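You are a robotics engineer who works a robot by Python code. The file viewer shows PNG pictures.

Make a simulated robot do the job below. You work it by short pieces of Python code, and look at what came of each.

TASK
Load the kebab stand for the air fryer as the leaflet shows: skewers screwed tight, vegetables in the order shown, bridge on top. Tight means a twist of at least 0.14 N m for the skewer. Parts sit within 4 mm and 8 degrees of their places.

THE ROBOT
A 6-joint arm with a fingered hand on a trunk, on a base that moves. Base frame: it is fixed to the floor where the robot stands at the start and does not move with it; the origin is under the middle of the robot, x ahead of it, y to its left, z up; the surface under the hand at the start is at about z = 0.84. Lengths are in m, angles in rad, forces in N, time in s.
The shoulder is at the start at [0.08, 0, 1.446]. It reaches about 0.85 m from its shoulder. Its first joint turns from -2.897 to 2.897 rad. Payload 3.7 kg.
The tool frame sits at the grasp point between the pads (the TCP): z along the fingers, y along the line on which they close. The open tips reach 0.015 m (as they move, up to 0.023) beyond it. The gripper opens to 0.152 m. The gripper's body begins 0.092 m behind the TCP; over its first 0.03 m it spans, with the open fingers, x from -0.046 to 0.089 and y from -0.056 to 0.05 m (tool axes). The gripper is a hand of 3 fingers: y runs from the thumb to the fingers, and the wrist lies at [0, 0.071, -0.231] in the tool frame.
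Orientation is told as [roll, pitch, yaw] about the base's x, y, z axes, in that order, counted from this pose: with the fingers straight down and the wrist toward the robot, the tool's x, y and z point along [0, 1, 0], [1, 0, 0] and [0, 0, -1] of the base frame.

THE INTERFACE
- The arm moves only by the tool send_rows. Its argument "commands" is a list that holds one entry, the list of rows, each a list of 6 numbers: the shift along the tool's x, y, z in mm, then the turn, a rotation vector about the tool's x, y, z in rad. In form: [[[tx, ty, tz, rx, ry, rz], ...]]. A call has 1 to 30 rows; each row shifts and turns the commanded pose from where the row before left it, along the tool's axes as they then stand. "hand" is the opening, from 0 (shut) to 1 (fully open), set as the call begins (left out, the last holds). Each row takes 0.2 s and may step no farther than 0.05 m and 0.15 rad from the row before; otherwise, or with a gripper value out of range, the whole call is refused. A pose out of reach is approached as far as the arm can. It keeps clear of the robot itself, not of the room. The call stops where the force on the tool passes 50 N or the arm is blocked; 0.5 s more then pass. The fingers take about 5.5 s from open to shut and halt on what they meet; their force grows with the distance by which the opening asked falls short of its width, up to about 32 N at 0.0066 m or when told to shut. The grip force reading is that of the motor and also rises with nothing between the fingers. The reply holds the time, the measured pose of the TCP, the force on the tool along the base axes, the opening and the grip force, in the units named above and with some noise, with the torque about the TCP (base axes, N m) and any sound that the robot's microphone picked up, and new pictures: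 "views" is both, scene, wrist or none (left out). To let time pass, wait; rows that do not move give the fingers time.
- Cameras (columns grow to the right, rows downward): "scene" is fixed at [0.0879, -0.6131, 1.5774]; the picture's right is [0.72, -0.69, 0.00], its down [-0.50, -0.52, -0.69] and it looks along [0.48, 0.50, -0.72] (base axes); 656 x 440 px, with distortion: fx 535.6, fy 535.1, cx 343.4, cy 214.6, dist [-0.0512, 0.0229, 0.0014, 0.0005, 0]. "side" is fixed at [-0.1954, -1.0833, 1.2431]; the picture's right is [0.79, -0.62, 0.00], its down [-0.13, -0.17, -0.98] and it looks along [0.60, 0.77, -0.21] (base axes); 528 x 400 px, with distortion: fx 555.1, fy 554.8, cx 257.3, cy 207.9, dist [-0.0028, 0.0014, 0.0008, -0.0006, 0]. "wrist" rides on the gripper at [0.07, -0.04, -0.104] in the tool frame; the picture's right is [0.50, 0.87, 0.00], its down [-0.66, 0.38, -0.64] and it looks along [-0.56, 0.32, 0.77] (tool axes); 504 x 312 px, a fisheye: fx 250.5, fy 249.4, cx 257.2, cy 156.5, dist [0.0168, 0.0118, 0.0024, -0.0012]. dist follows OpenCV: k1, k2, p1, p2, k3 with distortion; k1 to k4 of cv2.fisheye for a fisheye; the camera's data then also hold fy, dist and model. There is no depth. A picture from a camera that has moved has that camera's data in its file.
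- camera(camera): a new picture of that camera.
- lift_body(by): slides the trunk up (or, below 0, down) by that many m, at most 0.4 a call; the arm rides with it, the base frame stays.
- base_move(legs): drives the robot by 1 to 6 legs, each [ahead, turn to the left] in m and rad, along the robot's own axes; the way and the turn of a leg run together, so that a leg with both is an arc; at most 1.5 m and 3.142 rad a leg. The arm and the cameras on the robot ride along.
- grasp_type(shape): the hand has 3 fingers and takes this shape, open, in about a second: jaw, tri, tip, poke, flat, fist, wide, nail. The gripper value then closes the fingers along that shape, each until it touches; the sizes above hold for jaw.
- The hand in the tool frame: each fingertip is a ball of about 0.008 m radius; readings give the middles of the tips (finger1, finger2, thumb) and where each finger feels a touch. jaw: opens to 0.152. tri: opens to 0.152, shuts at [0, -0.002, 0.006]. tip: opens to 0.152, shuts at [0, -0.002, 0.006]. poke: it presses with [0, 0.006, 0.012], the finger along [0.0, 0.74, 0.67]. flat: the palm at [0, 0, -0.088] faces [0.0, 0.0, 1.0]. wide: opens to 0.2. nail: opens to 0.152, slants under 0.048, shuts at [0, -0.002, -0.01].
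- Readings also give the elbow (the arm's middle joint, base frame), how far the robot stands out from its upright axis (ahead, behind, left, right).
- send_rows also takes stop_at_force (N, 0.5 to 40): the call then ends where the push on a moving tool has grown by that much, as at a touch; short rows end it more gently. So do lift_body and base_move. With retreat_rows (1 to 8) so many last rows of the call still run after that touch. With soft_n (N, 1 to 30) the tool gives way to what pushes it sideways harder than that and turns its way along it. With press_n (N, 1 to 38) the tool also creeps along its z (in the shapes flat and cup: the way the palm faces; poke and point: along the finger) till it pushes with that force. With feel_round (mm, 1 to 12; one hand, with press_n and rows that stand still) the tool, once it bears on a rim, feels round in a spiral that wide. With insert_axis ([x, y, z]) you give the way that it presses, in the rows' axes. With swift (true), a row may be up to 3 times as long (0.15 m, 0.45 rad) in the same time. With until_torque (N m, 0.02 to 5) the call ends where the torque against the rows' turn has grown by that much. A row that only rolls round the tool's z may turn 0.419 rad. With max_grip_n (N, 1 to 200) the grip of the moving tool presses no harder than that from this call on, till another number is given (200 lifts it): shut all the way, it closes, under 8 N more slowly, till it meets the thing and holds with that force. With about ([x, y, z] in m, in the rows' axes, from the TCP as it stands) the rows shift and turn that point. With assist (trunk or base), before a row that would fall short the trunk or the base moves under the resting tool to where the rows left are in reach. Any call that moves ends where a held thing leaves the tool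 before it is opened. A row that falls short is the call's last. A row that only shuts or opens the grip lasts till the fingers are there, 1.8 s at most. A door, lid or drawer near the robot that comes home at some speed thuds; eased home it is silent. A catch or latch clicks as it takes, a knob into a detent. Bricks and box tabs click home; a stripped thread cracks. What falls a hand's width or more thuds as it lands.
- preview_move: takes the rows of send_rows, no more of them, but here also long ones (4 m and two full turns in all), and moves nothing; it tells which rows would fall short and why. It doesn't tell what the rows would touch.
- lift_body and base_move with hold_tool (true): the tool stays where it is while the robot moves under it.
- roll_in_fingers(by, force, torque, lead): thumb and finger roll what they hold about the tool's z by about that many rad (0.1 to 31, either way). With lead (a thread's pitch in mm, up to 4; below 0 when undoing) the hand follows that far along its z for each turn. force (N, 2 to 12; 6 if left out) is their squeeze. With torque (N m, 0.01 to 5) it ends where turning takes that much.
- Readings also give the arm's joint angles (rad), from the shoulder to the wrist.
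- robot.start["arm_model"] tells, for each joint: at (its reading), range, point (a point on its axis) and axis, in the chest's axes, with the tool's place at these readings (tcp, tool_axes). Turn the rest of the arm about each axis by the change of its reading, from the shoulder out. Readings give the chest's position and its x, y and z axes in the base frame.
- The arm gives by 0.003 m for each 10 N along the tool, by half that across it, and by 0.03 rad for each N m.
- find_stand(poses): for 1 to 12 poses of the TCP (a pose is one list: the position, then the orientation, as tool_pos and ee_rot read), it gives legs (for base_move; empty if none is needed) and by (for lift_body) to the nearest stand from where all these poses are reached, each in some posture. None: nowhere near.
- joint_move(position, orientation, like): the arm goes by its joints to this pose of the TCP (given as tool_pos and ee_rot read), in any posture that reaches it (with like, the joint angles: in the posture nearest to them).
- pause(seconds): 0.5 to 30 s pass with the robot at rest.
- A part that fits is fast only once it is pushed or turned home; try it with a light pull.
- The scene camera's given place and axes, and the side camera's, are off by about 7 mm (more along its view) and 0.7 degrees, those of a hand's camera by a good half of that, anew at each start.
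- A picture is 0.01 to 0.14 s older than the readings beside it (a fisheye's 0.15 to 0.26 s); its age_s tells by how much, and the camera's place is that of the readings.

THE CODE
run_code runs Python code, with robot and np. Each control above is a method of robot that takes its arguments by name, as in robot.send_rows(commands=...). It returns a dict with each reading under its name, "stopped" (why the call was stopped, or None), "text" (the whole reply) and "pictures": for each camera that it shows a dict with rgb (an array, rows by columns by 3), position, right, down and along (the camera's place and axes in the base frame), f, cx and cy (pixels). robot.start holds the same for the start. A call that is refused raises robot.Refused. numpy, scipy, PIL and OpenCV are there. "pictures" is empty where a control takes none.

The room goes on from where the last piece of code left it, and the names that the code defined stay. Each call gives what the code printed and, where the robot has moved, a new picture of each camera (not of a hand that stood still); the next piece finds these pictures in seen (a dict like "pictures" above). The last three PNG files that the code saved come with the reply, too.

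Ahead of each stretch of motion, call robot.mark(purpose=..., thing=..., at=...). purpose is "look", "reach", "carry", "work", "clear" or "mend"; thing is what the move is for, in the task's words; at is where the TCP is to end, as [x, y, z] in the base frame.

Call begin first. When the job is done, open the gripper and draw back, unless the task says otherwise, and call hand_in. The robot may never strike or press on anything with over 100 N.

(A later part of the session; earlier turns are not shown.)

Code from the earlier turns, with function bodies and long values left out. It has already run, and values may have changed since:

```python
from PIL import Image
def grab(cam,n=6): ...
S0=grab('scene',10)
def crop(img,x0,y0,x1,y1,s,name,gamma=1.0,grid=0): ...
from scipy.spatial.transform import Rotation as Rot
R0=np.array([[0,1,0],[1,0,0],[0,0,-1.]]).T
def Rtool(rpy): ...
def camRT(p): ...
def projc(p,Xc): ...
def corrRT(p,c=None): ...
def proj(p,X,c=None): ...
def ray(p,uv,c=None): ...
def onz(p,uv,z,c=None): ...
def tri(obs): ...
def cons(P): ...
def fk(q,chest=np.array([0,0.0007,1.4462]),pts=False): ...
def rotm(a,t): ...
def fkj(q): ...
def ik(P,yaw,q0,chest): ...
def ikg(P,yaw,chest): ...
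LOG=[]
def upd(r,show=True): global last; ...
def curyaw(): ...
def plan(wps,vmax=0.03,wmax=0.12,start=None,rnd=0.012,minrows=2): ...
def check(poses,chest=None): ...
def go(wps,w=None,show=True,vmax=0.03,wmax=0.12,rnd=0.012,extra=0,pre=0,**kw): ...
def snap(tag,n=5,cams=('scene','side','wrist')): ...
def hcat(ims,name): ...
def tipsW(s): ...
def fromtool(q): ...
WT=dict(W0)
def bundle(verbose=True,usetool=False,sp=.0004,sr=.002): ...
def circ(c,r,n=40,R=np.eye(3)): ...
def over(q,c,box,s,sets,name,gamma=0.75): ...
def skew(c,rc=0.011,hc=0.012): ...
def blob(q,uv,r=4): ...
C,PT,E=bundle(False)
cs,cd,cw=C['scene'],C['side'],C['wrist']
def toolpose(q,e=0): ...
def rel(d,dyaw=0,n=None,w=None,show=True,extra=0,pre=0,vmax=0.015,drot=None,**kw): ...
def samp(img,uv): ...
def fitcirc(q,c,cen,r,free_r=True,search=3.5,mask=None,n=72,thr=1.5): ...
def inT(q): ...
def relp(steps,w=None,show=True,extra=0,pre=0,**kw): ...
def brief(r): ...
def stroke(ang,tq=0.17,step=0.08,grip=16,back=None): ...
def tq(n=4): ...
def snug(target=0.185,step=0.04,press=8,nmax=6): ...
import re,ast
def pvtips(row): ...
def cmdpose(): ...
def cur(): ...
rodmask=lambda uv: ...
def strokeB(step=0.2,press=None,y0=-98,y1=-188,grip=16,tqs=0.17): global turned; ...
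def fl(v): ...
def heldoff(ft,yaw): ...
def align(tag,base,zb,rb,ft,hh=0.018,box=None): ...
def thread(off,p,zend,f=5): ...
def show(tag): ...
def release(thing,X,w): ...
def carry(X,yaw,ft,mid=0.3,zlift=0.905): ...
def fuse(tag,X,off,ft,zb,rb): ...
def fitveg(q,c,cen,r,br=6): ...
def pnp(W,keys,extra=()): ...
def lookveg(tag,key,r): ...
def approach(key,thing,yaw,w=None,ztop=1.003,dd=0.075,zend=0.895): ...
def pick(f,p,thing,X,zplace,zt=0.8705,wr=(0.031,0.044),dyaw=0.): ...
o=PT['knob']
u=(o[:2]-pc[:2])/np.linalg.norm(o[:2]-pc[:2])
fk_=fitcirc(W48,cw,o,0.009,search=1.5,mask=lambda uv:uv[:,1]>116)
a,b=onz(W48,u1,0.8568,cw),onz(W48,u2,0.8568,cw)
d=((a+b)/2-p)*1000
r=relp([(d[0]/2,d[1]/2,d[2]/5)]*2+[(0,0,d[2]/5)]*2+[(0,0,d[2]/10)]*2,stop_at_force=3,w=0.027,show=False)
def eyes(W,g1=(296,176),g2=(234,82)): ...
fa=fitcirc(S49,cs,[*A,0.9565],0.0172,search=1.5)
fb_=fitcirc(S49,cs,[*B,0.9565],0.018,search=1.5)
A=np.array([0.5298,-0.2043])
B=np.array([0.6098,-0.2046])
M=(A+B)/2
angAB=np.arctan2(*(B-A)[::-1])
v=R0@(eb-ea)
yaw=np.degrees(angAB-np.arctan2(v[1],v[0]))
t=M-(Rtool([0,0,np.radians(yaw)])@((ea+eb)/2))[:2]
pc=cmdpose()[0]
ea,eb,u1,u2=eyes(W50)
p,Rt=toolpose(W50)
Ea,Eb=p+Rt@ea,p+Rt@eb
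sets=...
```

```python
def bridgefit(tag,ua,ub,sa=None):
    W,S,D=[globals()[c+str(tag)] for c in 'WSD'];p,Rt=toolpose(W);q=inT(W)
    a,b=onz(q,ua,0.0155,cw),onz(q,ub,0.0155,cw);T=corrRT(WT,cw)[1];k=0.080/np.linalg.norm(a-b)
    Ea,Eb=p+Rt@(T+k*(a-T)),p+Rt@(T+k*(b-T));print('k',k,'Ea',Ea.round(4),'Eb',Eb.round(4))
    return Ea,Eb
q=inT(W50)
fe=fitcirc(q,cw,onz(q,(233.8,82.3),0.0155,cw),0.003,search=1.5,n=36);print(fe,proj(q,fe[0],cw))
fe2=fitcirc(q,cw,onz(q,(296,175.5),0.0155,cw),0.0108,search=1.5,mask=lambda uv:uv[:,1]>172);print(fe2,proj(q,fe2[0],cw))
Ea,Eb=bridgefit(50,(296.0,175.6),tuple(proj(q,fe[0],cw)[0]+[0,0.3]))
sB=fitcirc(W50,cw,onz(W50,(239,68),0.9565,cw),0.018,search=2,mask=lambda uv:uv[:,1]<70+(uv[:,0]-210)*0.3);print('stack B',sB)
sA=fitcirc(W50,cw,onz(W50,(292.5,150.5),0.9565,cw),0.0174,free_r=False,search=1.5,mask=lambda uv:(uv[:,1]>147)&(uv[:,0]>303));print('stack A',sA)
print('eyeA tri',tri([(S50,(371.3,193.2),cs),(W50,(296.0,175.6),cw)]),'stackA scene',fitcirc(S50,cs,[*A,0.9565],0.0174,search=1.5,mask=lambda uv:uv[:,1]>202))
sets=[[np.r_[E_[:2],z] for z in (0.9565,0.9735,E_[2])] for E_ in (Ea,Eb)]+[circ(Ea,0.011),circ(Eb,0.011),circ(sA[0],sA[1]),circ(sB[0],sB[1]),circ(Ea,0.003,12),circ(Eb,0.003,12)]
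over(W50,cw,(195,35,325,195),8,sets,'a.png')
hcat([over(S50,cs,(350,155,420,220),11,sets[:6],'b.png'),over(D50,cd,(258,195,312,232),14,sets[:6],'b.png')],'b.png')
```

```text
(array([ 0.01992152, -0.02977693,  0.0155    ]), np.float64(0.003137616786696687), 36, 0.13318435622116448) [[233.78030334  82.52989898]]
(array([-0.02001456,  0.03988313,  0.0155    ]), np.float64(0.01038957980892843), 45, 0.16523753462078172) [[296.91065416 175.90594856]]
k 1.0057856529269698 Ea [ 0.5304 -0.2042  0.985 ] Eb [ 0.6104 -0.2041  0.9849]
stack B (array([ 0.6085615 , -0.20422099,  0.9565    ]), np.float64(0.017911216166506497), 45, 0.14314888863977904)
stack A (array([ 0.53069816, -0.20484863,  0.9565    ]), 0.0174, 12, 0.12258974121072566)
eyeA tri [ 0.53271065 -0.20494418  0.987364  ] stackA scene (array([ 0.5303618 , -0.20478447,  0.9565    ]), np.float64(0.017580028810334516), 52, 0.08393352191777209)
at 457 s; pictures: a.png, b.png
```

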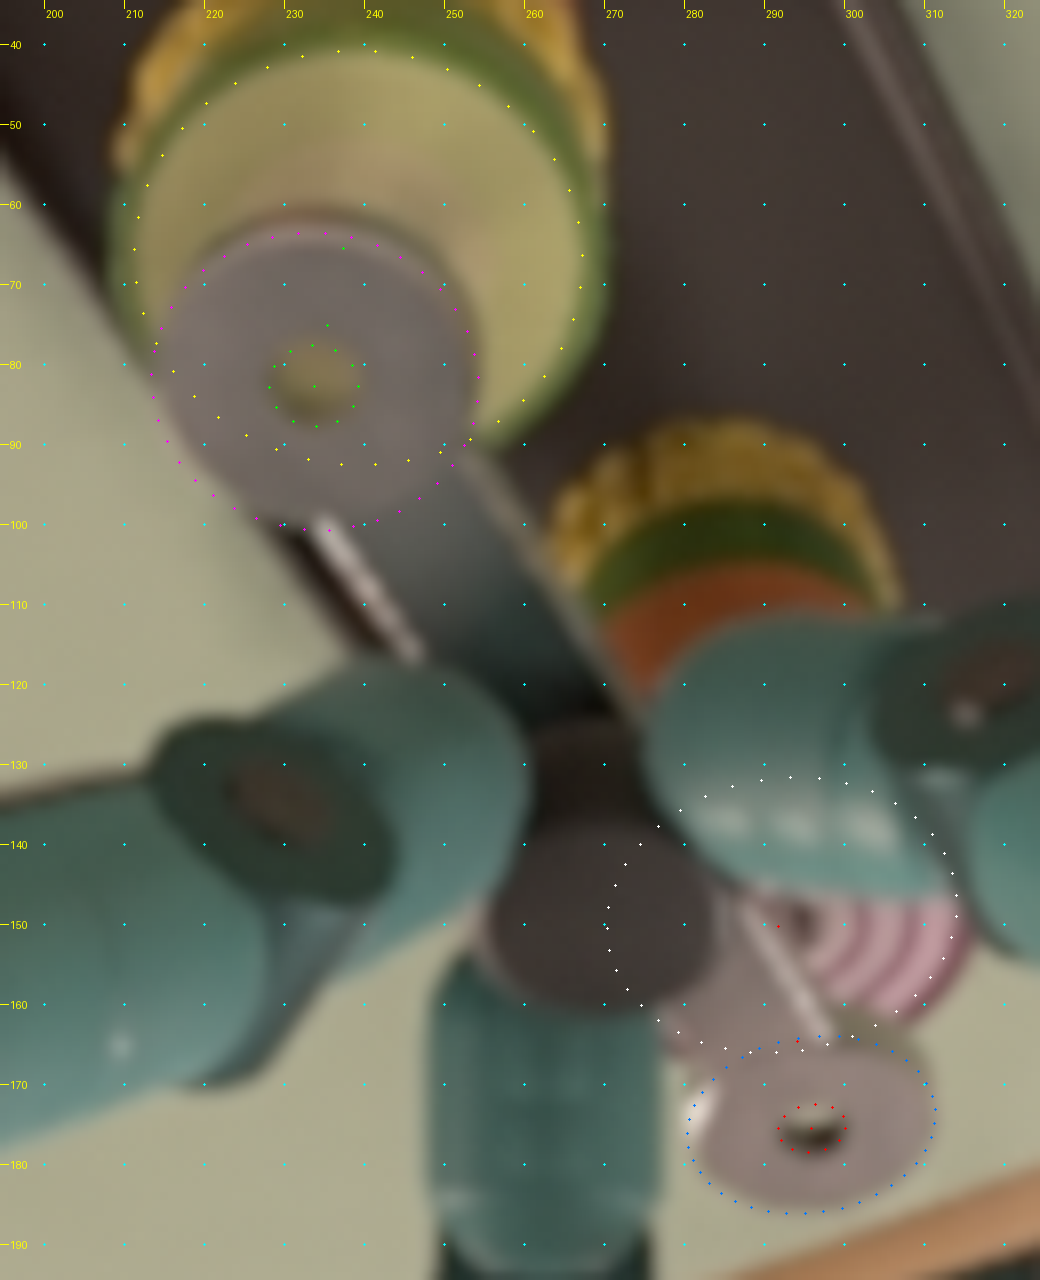

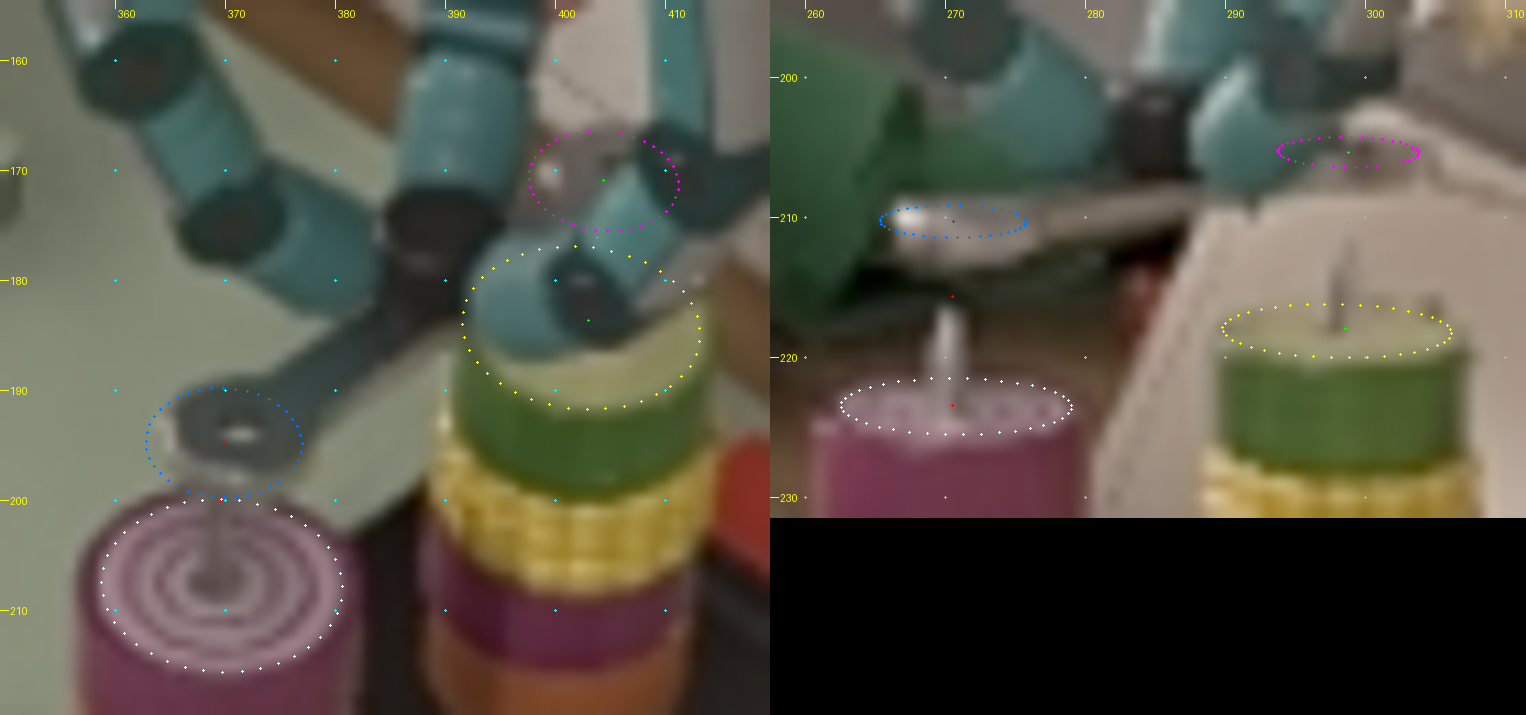

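```python
r=relp([(-1.2,0.0,-1),(-1.2,0.0,-1.5)]+[(0,0,-1.5)]*16,stop_at_force=3.5)
snap(51)
p,Rt=toolpose(W51);print(p)
crop(W51['rgb'],190,35,335,210,7,'a.png',0.75,10)
hcat([crop(S51['rgb'],350,160,420,225,11,'b.png',0.75,10),crop(D51['rgb'],258,200,312,245,14,'b.png',0.75,10)],'b.png')
```

```text
clock: 460.8
tool_pos: [0.5733, -0.2033, 0.9786]
ee_rot: [0.002, 0.003, -2.615]
wrist_force: [-0.1, 0.3, 0.0]
ft_torque: [0.05, -0.1, -0.01]
grip_width: 0.0139
grasp_force: 15.1
fingertips: [[0.015, 0.009, 0.006], [-0.0142, 0.0085, 0.0059], [0.0003, -0.011, 0.0049]]
touch: [[0.0091, 0.0068, 0.0066], [-0.009, 0.0083, 0.0084], [0.0011, -0.0069, 0.0086]]
joint angles: [0.504, 0.7, 0.0, 1.382, 0.588, -1.656, 2.292]
joints allow a turn about the tool's z of: [0.698, -0.873]
chest position: [-0.0006, 0.0009, 1.348]
[ 0.57363672 -0.20156352  0.97763753]
at 461 s; pictures: scene, wrist, side, a.png, b.png
```

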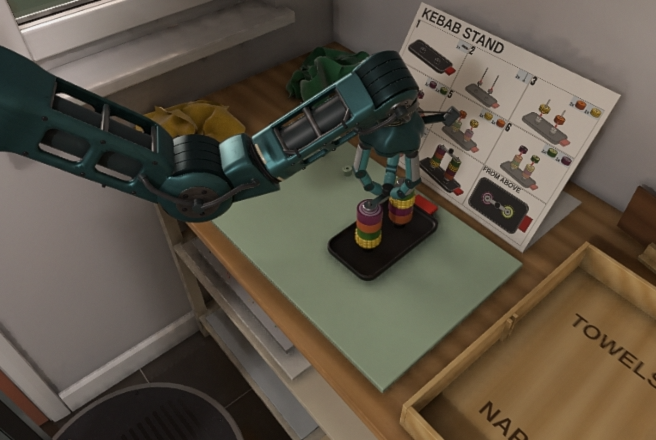

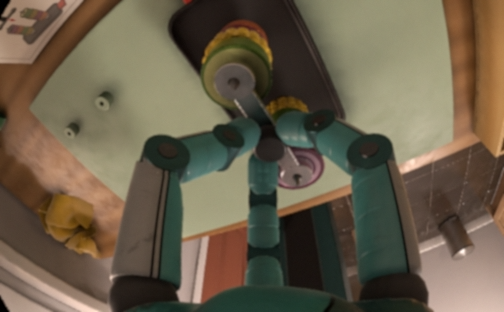

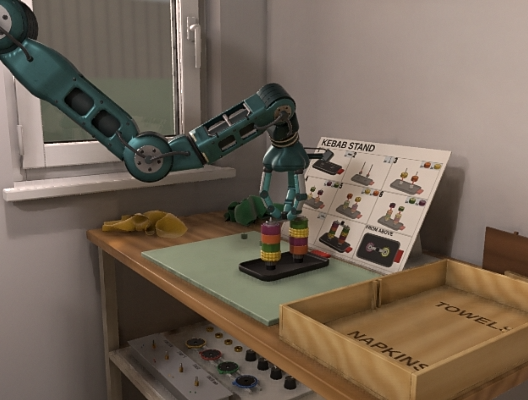

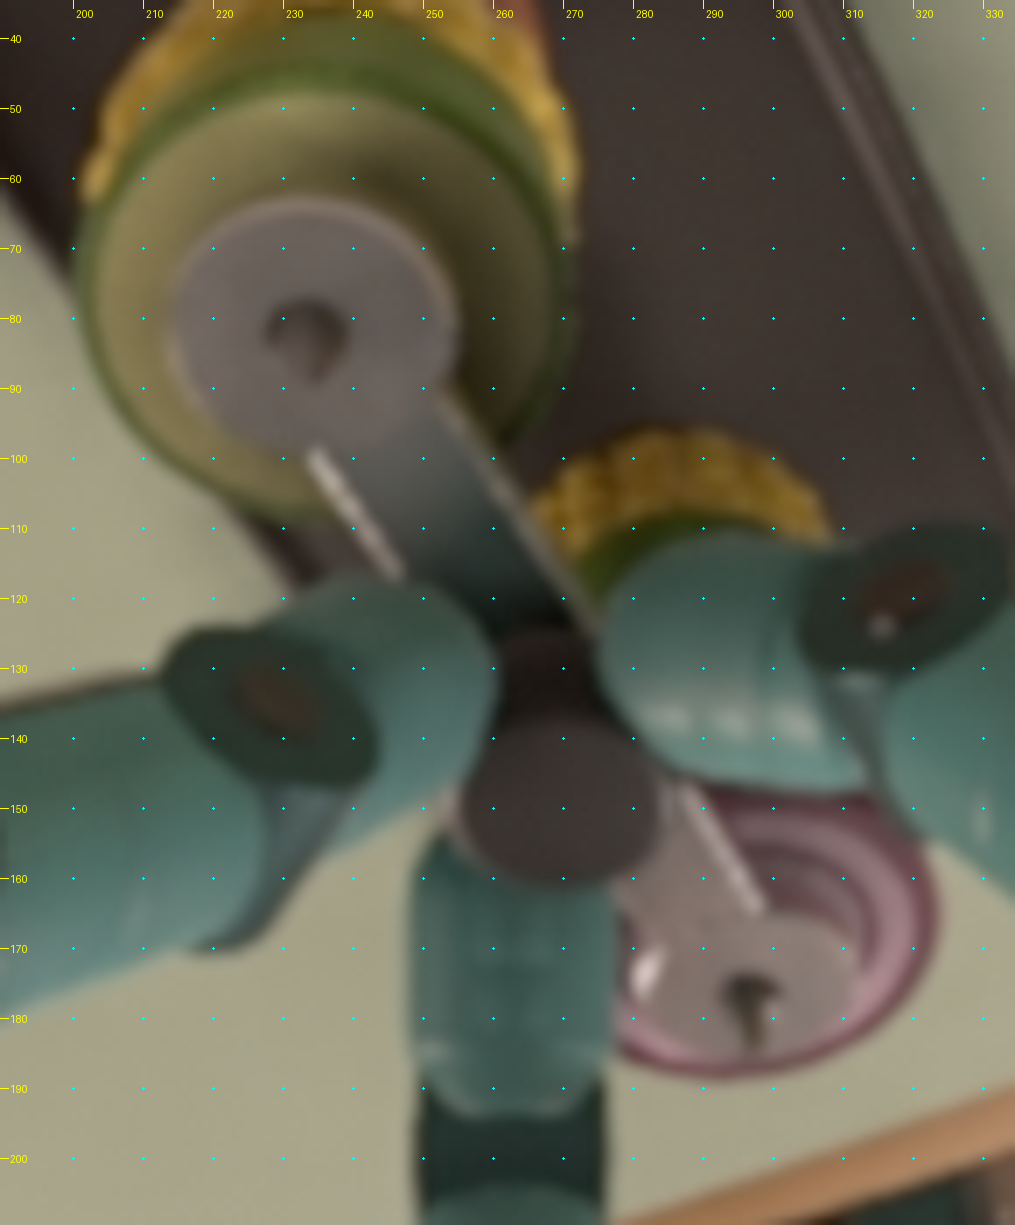

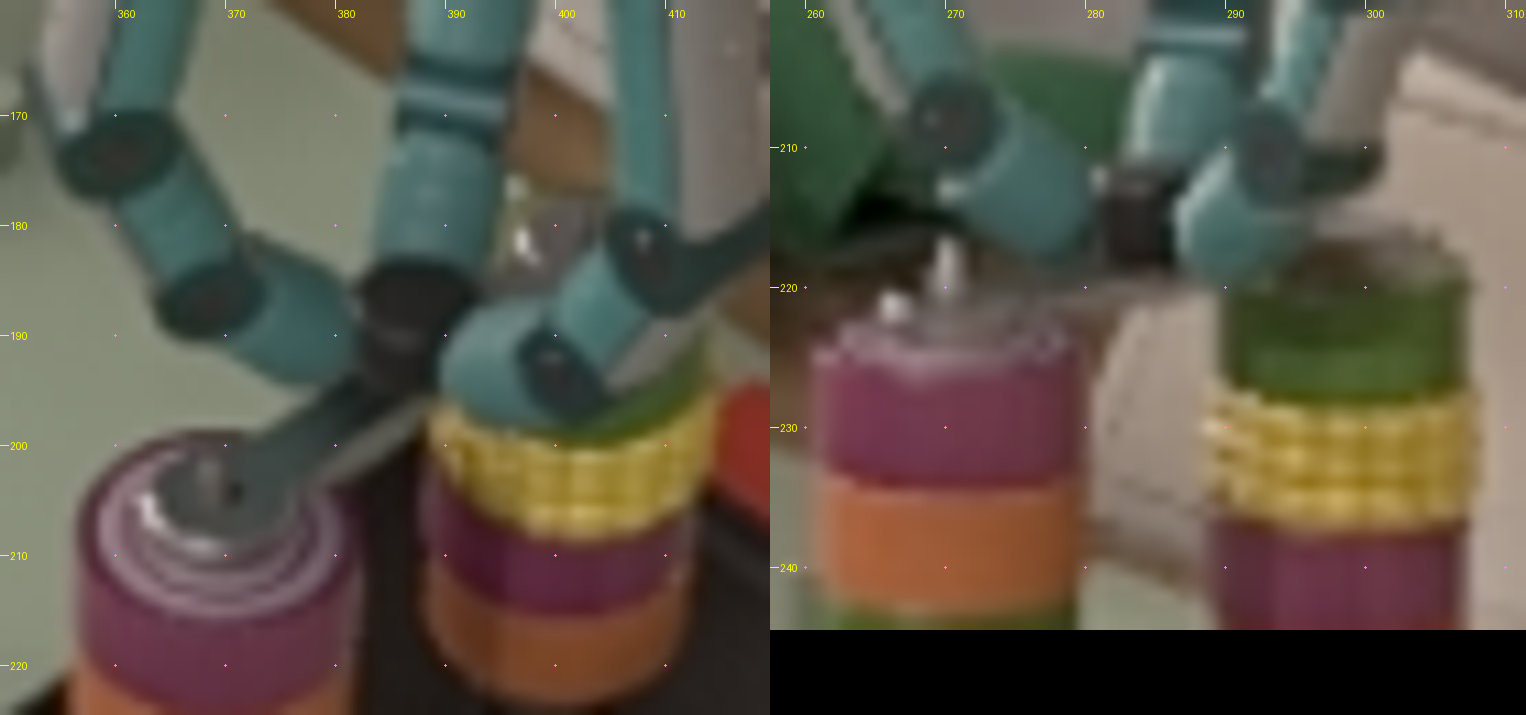

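```python
robot.mark(purpose='work',thing='bridge',at=[0.573,-0.203,0.976])
r=relp([(0,0,-0.8)]*5,stop_at_force=4)
snap(52)
hcat([crop(W52['rgb'],195,40,330,195,4,'b.png',0.75,10),crop(D52['rgb'],258,200,312,245,14,'b.png',0.75,10)],'b.png')
```

```text
clock: 462.3
tool_pos: [0.573, -0.2034, 0.9784]
ee_rot: [0.004, 0.006, -2.617]
wrist_force: [-0.1, -0.3, 0.1]
ft_torque: [-0.02, -0.01, 0.03]
grip_width: 0.0139
grasp_force: 15.5
fingertips: [[0.015, 0.009, 0.006], [-0.0142, 0.0085, 0.0059], [0.0003, -0.011, 0.0049]]
touch: [[0.0095, 0.0063, 0.0063], [-0.0089, 0.0078, 0.0091], [0.0008, -0.0077, 0.0081]]
joint angles: [0.506, 0.696, 0.0, 1.388, 0.592, -1.655, 2.292]
joints allow a turn about the tool's z of: [0.698, -0.873]
chest position: [-0.0005, 0.0009, 1.3479]
stopped in row 5: the force on the tool changed by as much as was asked; the commanded pose now lies on the row's line, as far along as the tool got
at 462 s; pictures: scene, wrist, side, b.png
```

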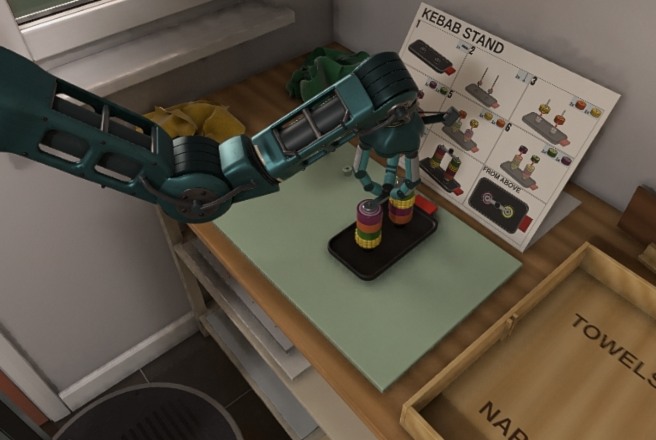

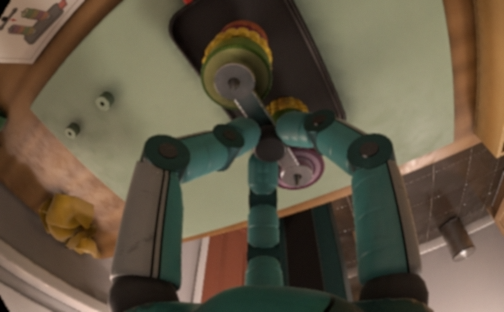

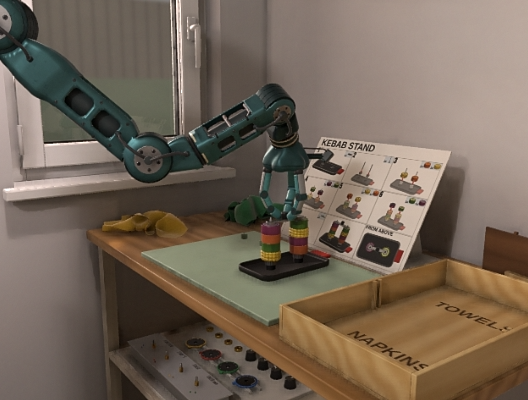

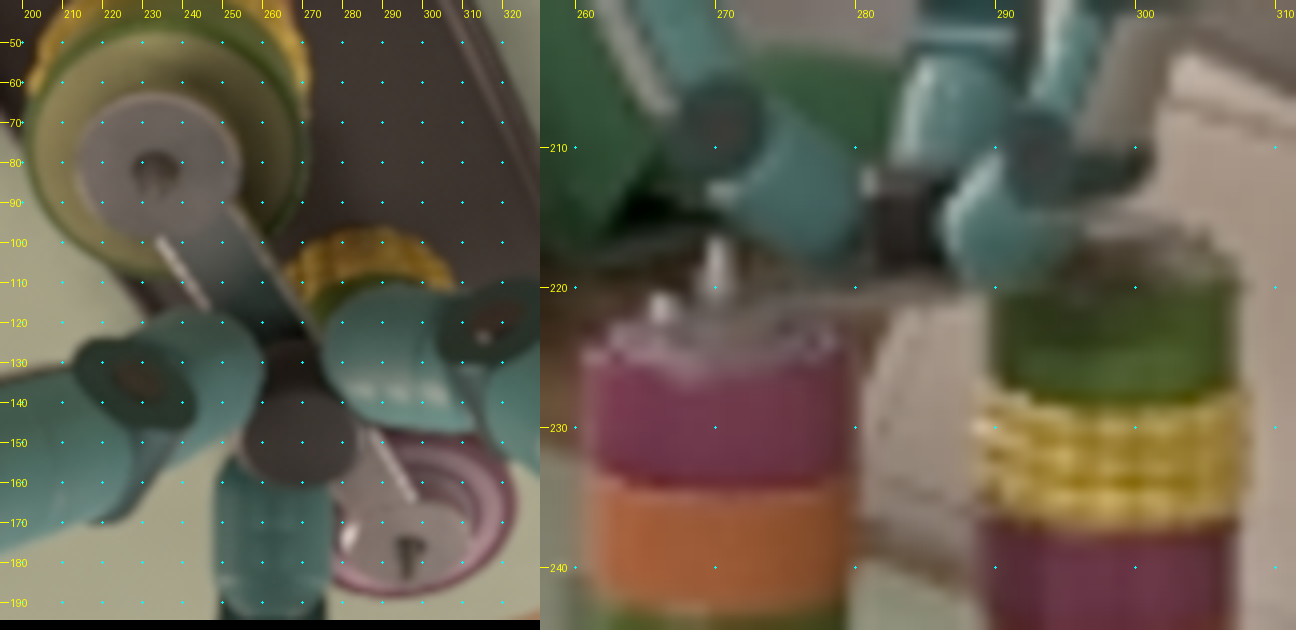

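```python
robot.mark(purpose='clear',thing='bridge',at=[0.59,-0.04,1.06])
brief(upd(robot.send_rows(commands=[[[0.]*6]],hand=0.032/0.152),False))
pc=cmdpose()[0]
brief(go([(*pc[:2],1.008,-150)],vmax=0.02,show=False))
brief(go([(pc[0]+0.005,pc[1]+0.02,1.04,-150),(0.59,-0.04,1.06,-146)],vmax=0.013,w=0.152,show=False))
snap(53,8)
crop(S53['rgb'],315,160,450,290,8,'a.png',0.75,10)
hcat([crop(D53['rgb'],235,195,335,285,9,'b.png',0.75,10),crop(S53['rgb'],412,135,470,200,10,'b.png',0.75,10)],'b.png')
crop(W53['rgb'],252,0,504,200,5,'c.png',0.75,0)
```

```text
{'clock': 463.5, 'tool_pos': [0.573, -0.2035, 0.9782], 'ee_rot': [0.003, -0.003, -2.616], 'wrist_force': [-0.6, 0.1, -0.3], 'mean force': [-0.16, 0.03, 0.45], 'ft_torque': [0.01, -0.01, 0.0], 'grip_width': 0.0315, 'grasp_force': 0.0, 'stopped': None} ["joints allow a turn about the tool's z of: [0.698, -0.873]"]
{'clock': 464.8, 'tool_pos': [0.5708, -0.2034, 1.0082], 'ee_rot': [0.005, -0.001, -2.616], 'wrist_force': [-0.3, -0.5, -0.5], 'mean force': None, 'ft_torque': [-0.01, 0.03, -0.02], 'grip_width': 0.0315, 'grasp_force': 0.0, 'stopped': None} ["joints allow a turn about the tool's z of: [0.698, -0.698]"]
{'clock': 468.2, 'tool_pos': [0.588, -0.0394, 1.0618], 'ee_rot': [0.002, 0.001, -2.551], 'wrist_force': [-0.1, 0.2, 0.6], 'mean force': None, 'ft_torque': [-0.02, 0.01, -0.01], 'grip_width': 0.1507, 'grasp_force': 0.0, 'stopped': None} ["joints allow a turn about the tool's z of: [0.349, -0.524]"]
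at 468 s; pictures: scene, wrist, side, a.png, b.png, c.png
```

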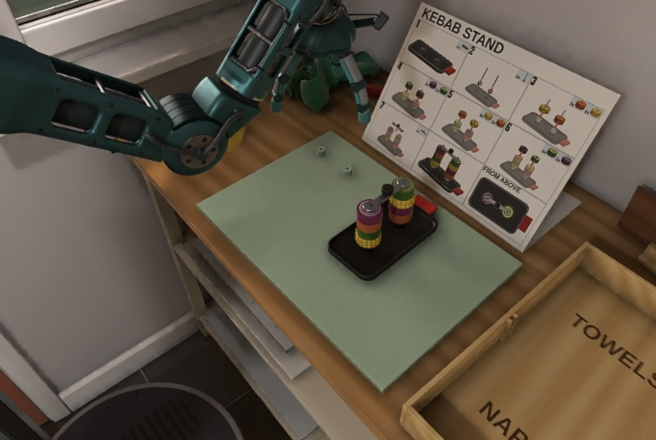

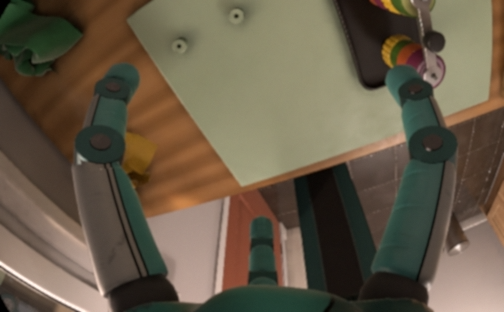

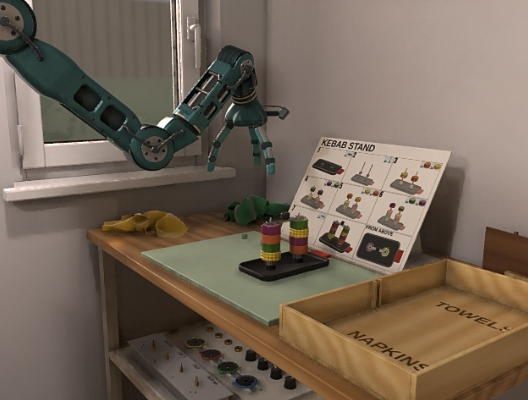

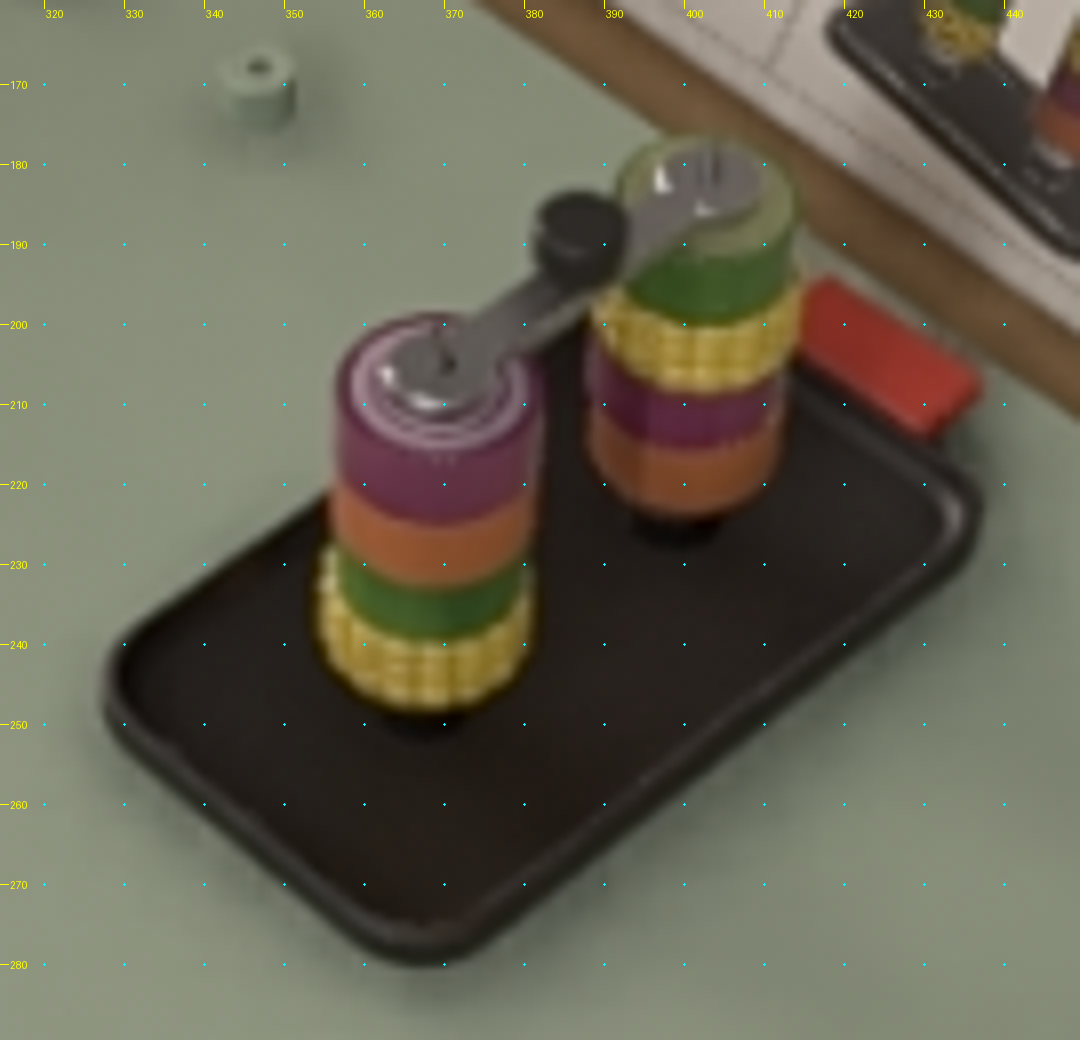

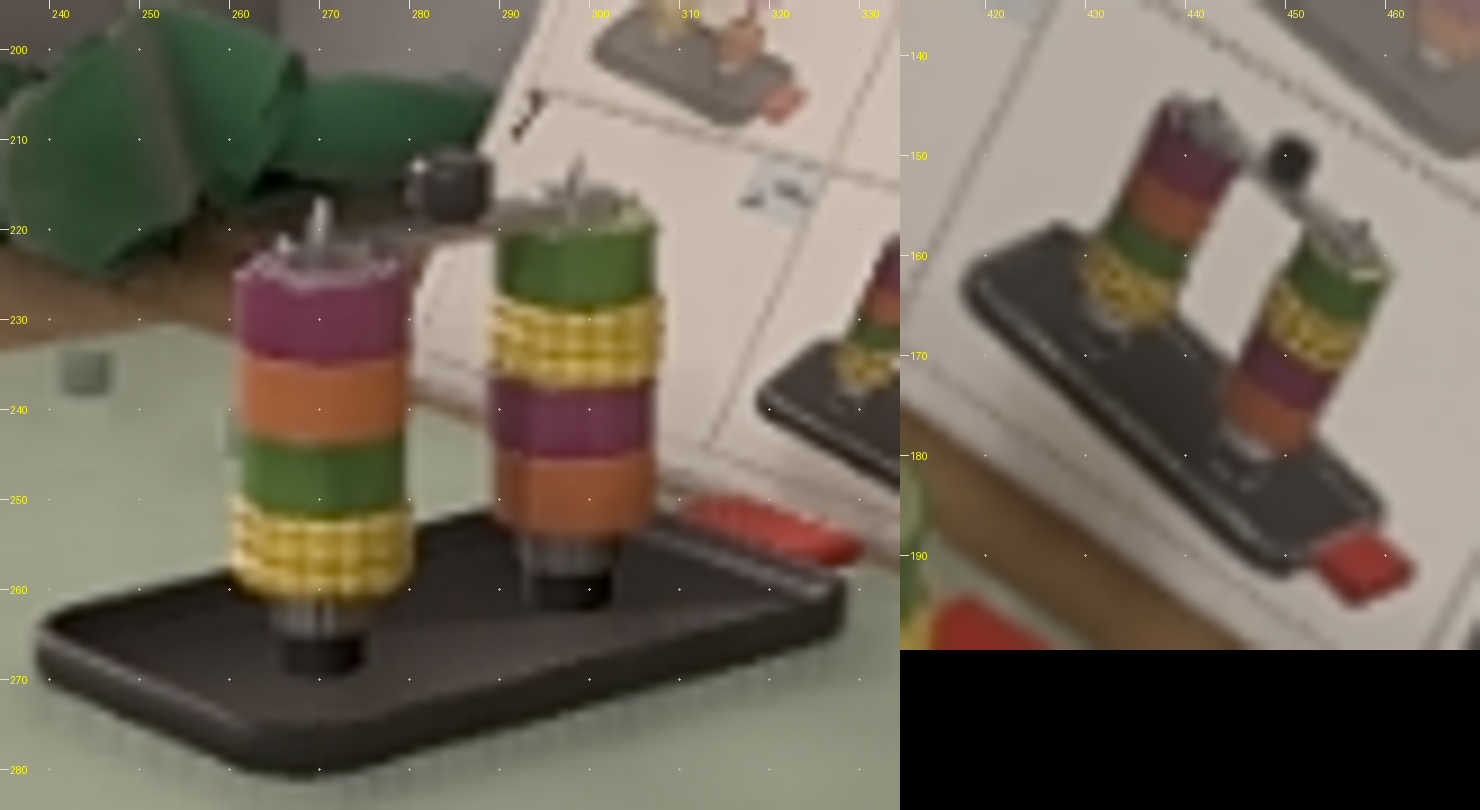

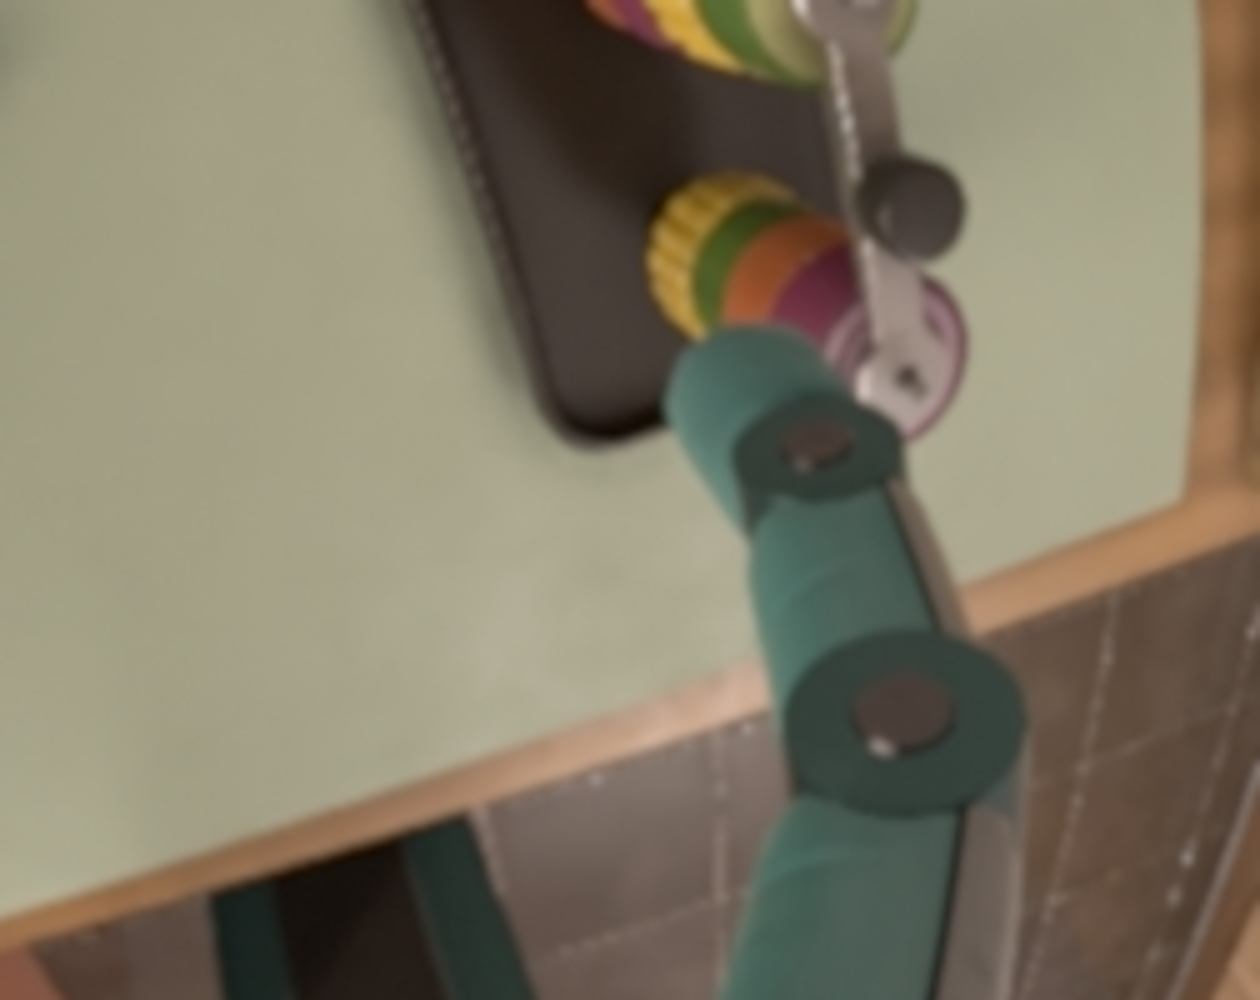

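```python
ks=set().union(*[set(l) for l in LOG]);print(ks)
print([(l['clock'],x) for l in LOG for x in l['text'].split('\n') if re.search('sound|crack|thud|click|heard',x)])
print(max(np.linalg.norm(l['wrist_force']) for l in LOG))
dif=np.abs(S53['rgb']/S53['rgb'].mean()-S0['rgb']/S0['rgb'].mean()).mean(2)
Image.fromarray(np.clip(dif*300,0,255).astype(np.uint8)).resize((1312,880)).save('a.png')
```

```text
{'tool_pos', 'clock', 'strokes', 'fingertips', 'fingers rolled', 'stopped in row 13', 'stopped in row 14', 'stopped in row 15', 'elbow', 'wrist_force', 'stands out', 'joint angles', 'stopped in row 8', 'stopped', 'grasp_force', 'chest position', 'shape', "joints allow a turn about the tool's z of", 'stopped in row 10', 'text', 'trunk travel left (down, up)', 'ee_rot', 'grip_width', 'robot x, y, heading', 'chest axes', 'ft_torque', 'mean force', 'stopped in row 22', 'stopped in row 5', 'touch'}
[]
7.814729681825213
at 468 s; pictures: a.png
```

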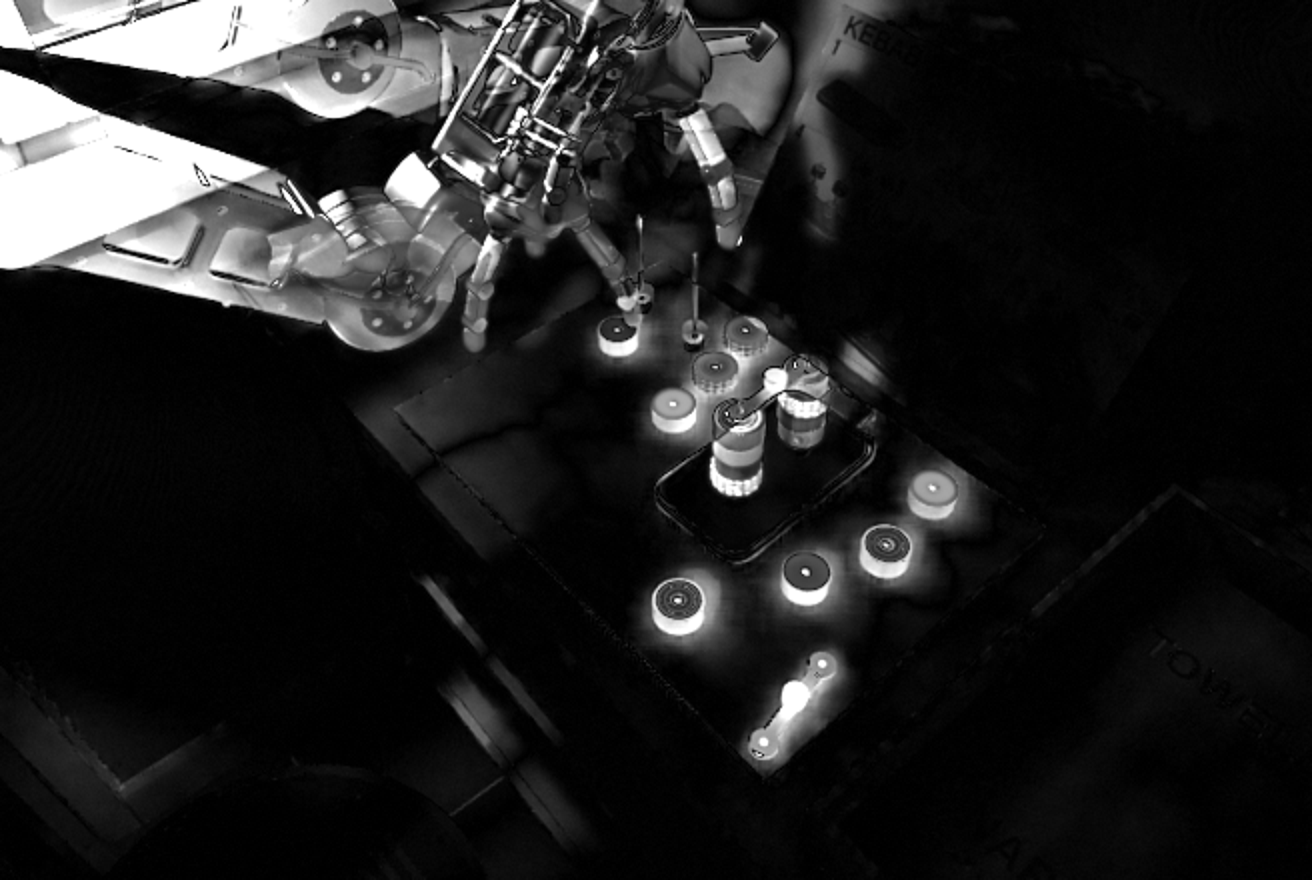

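Request:
hand_in()

```text
Handed in.
```

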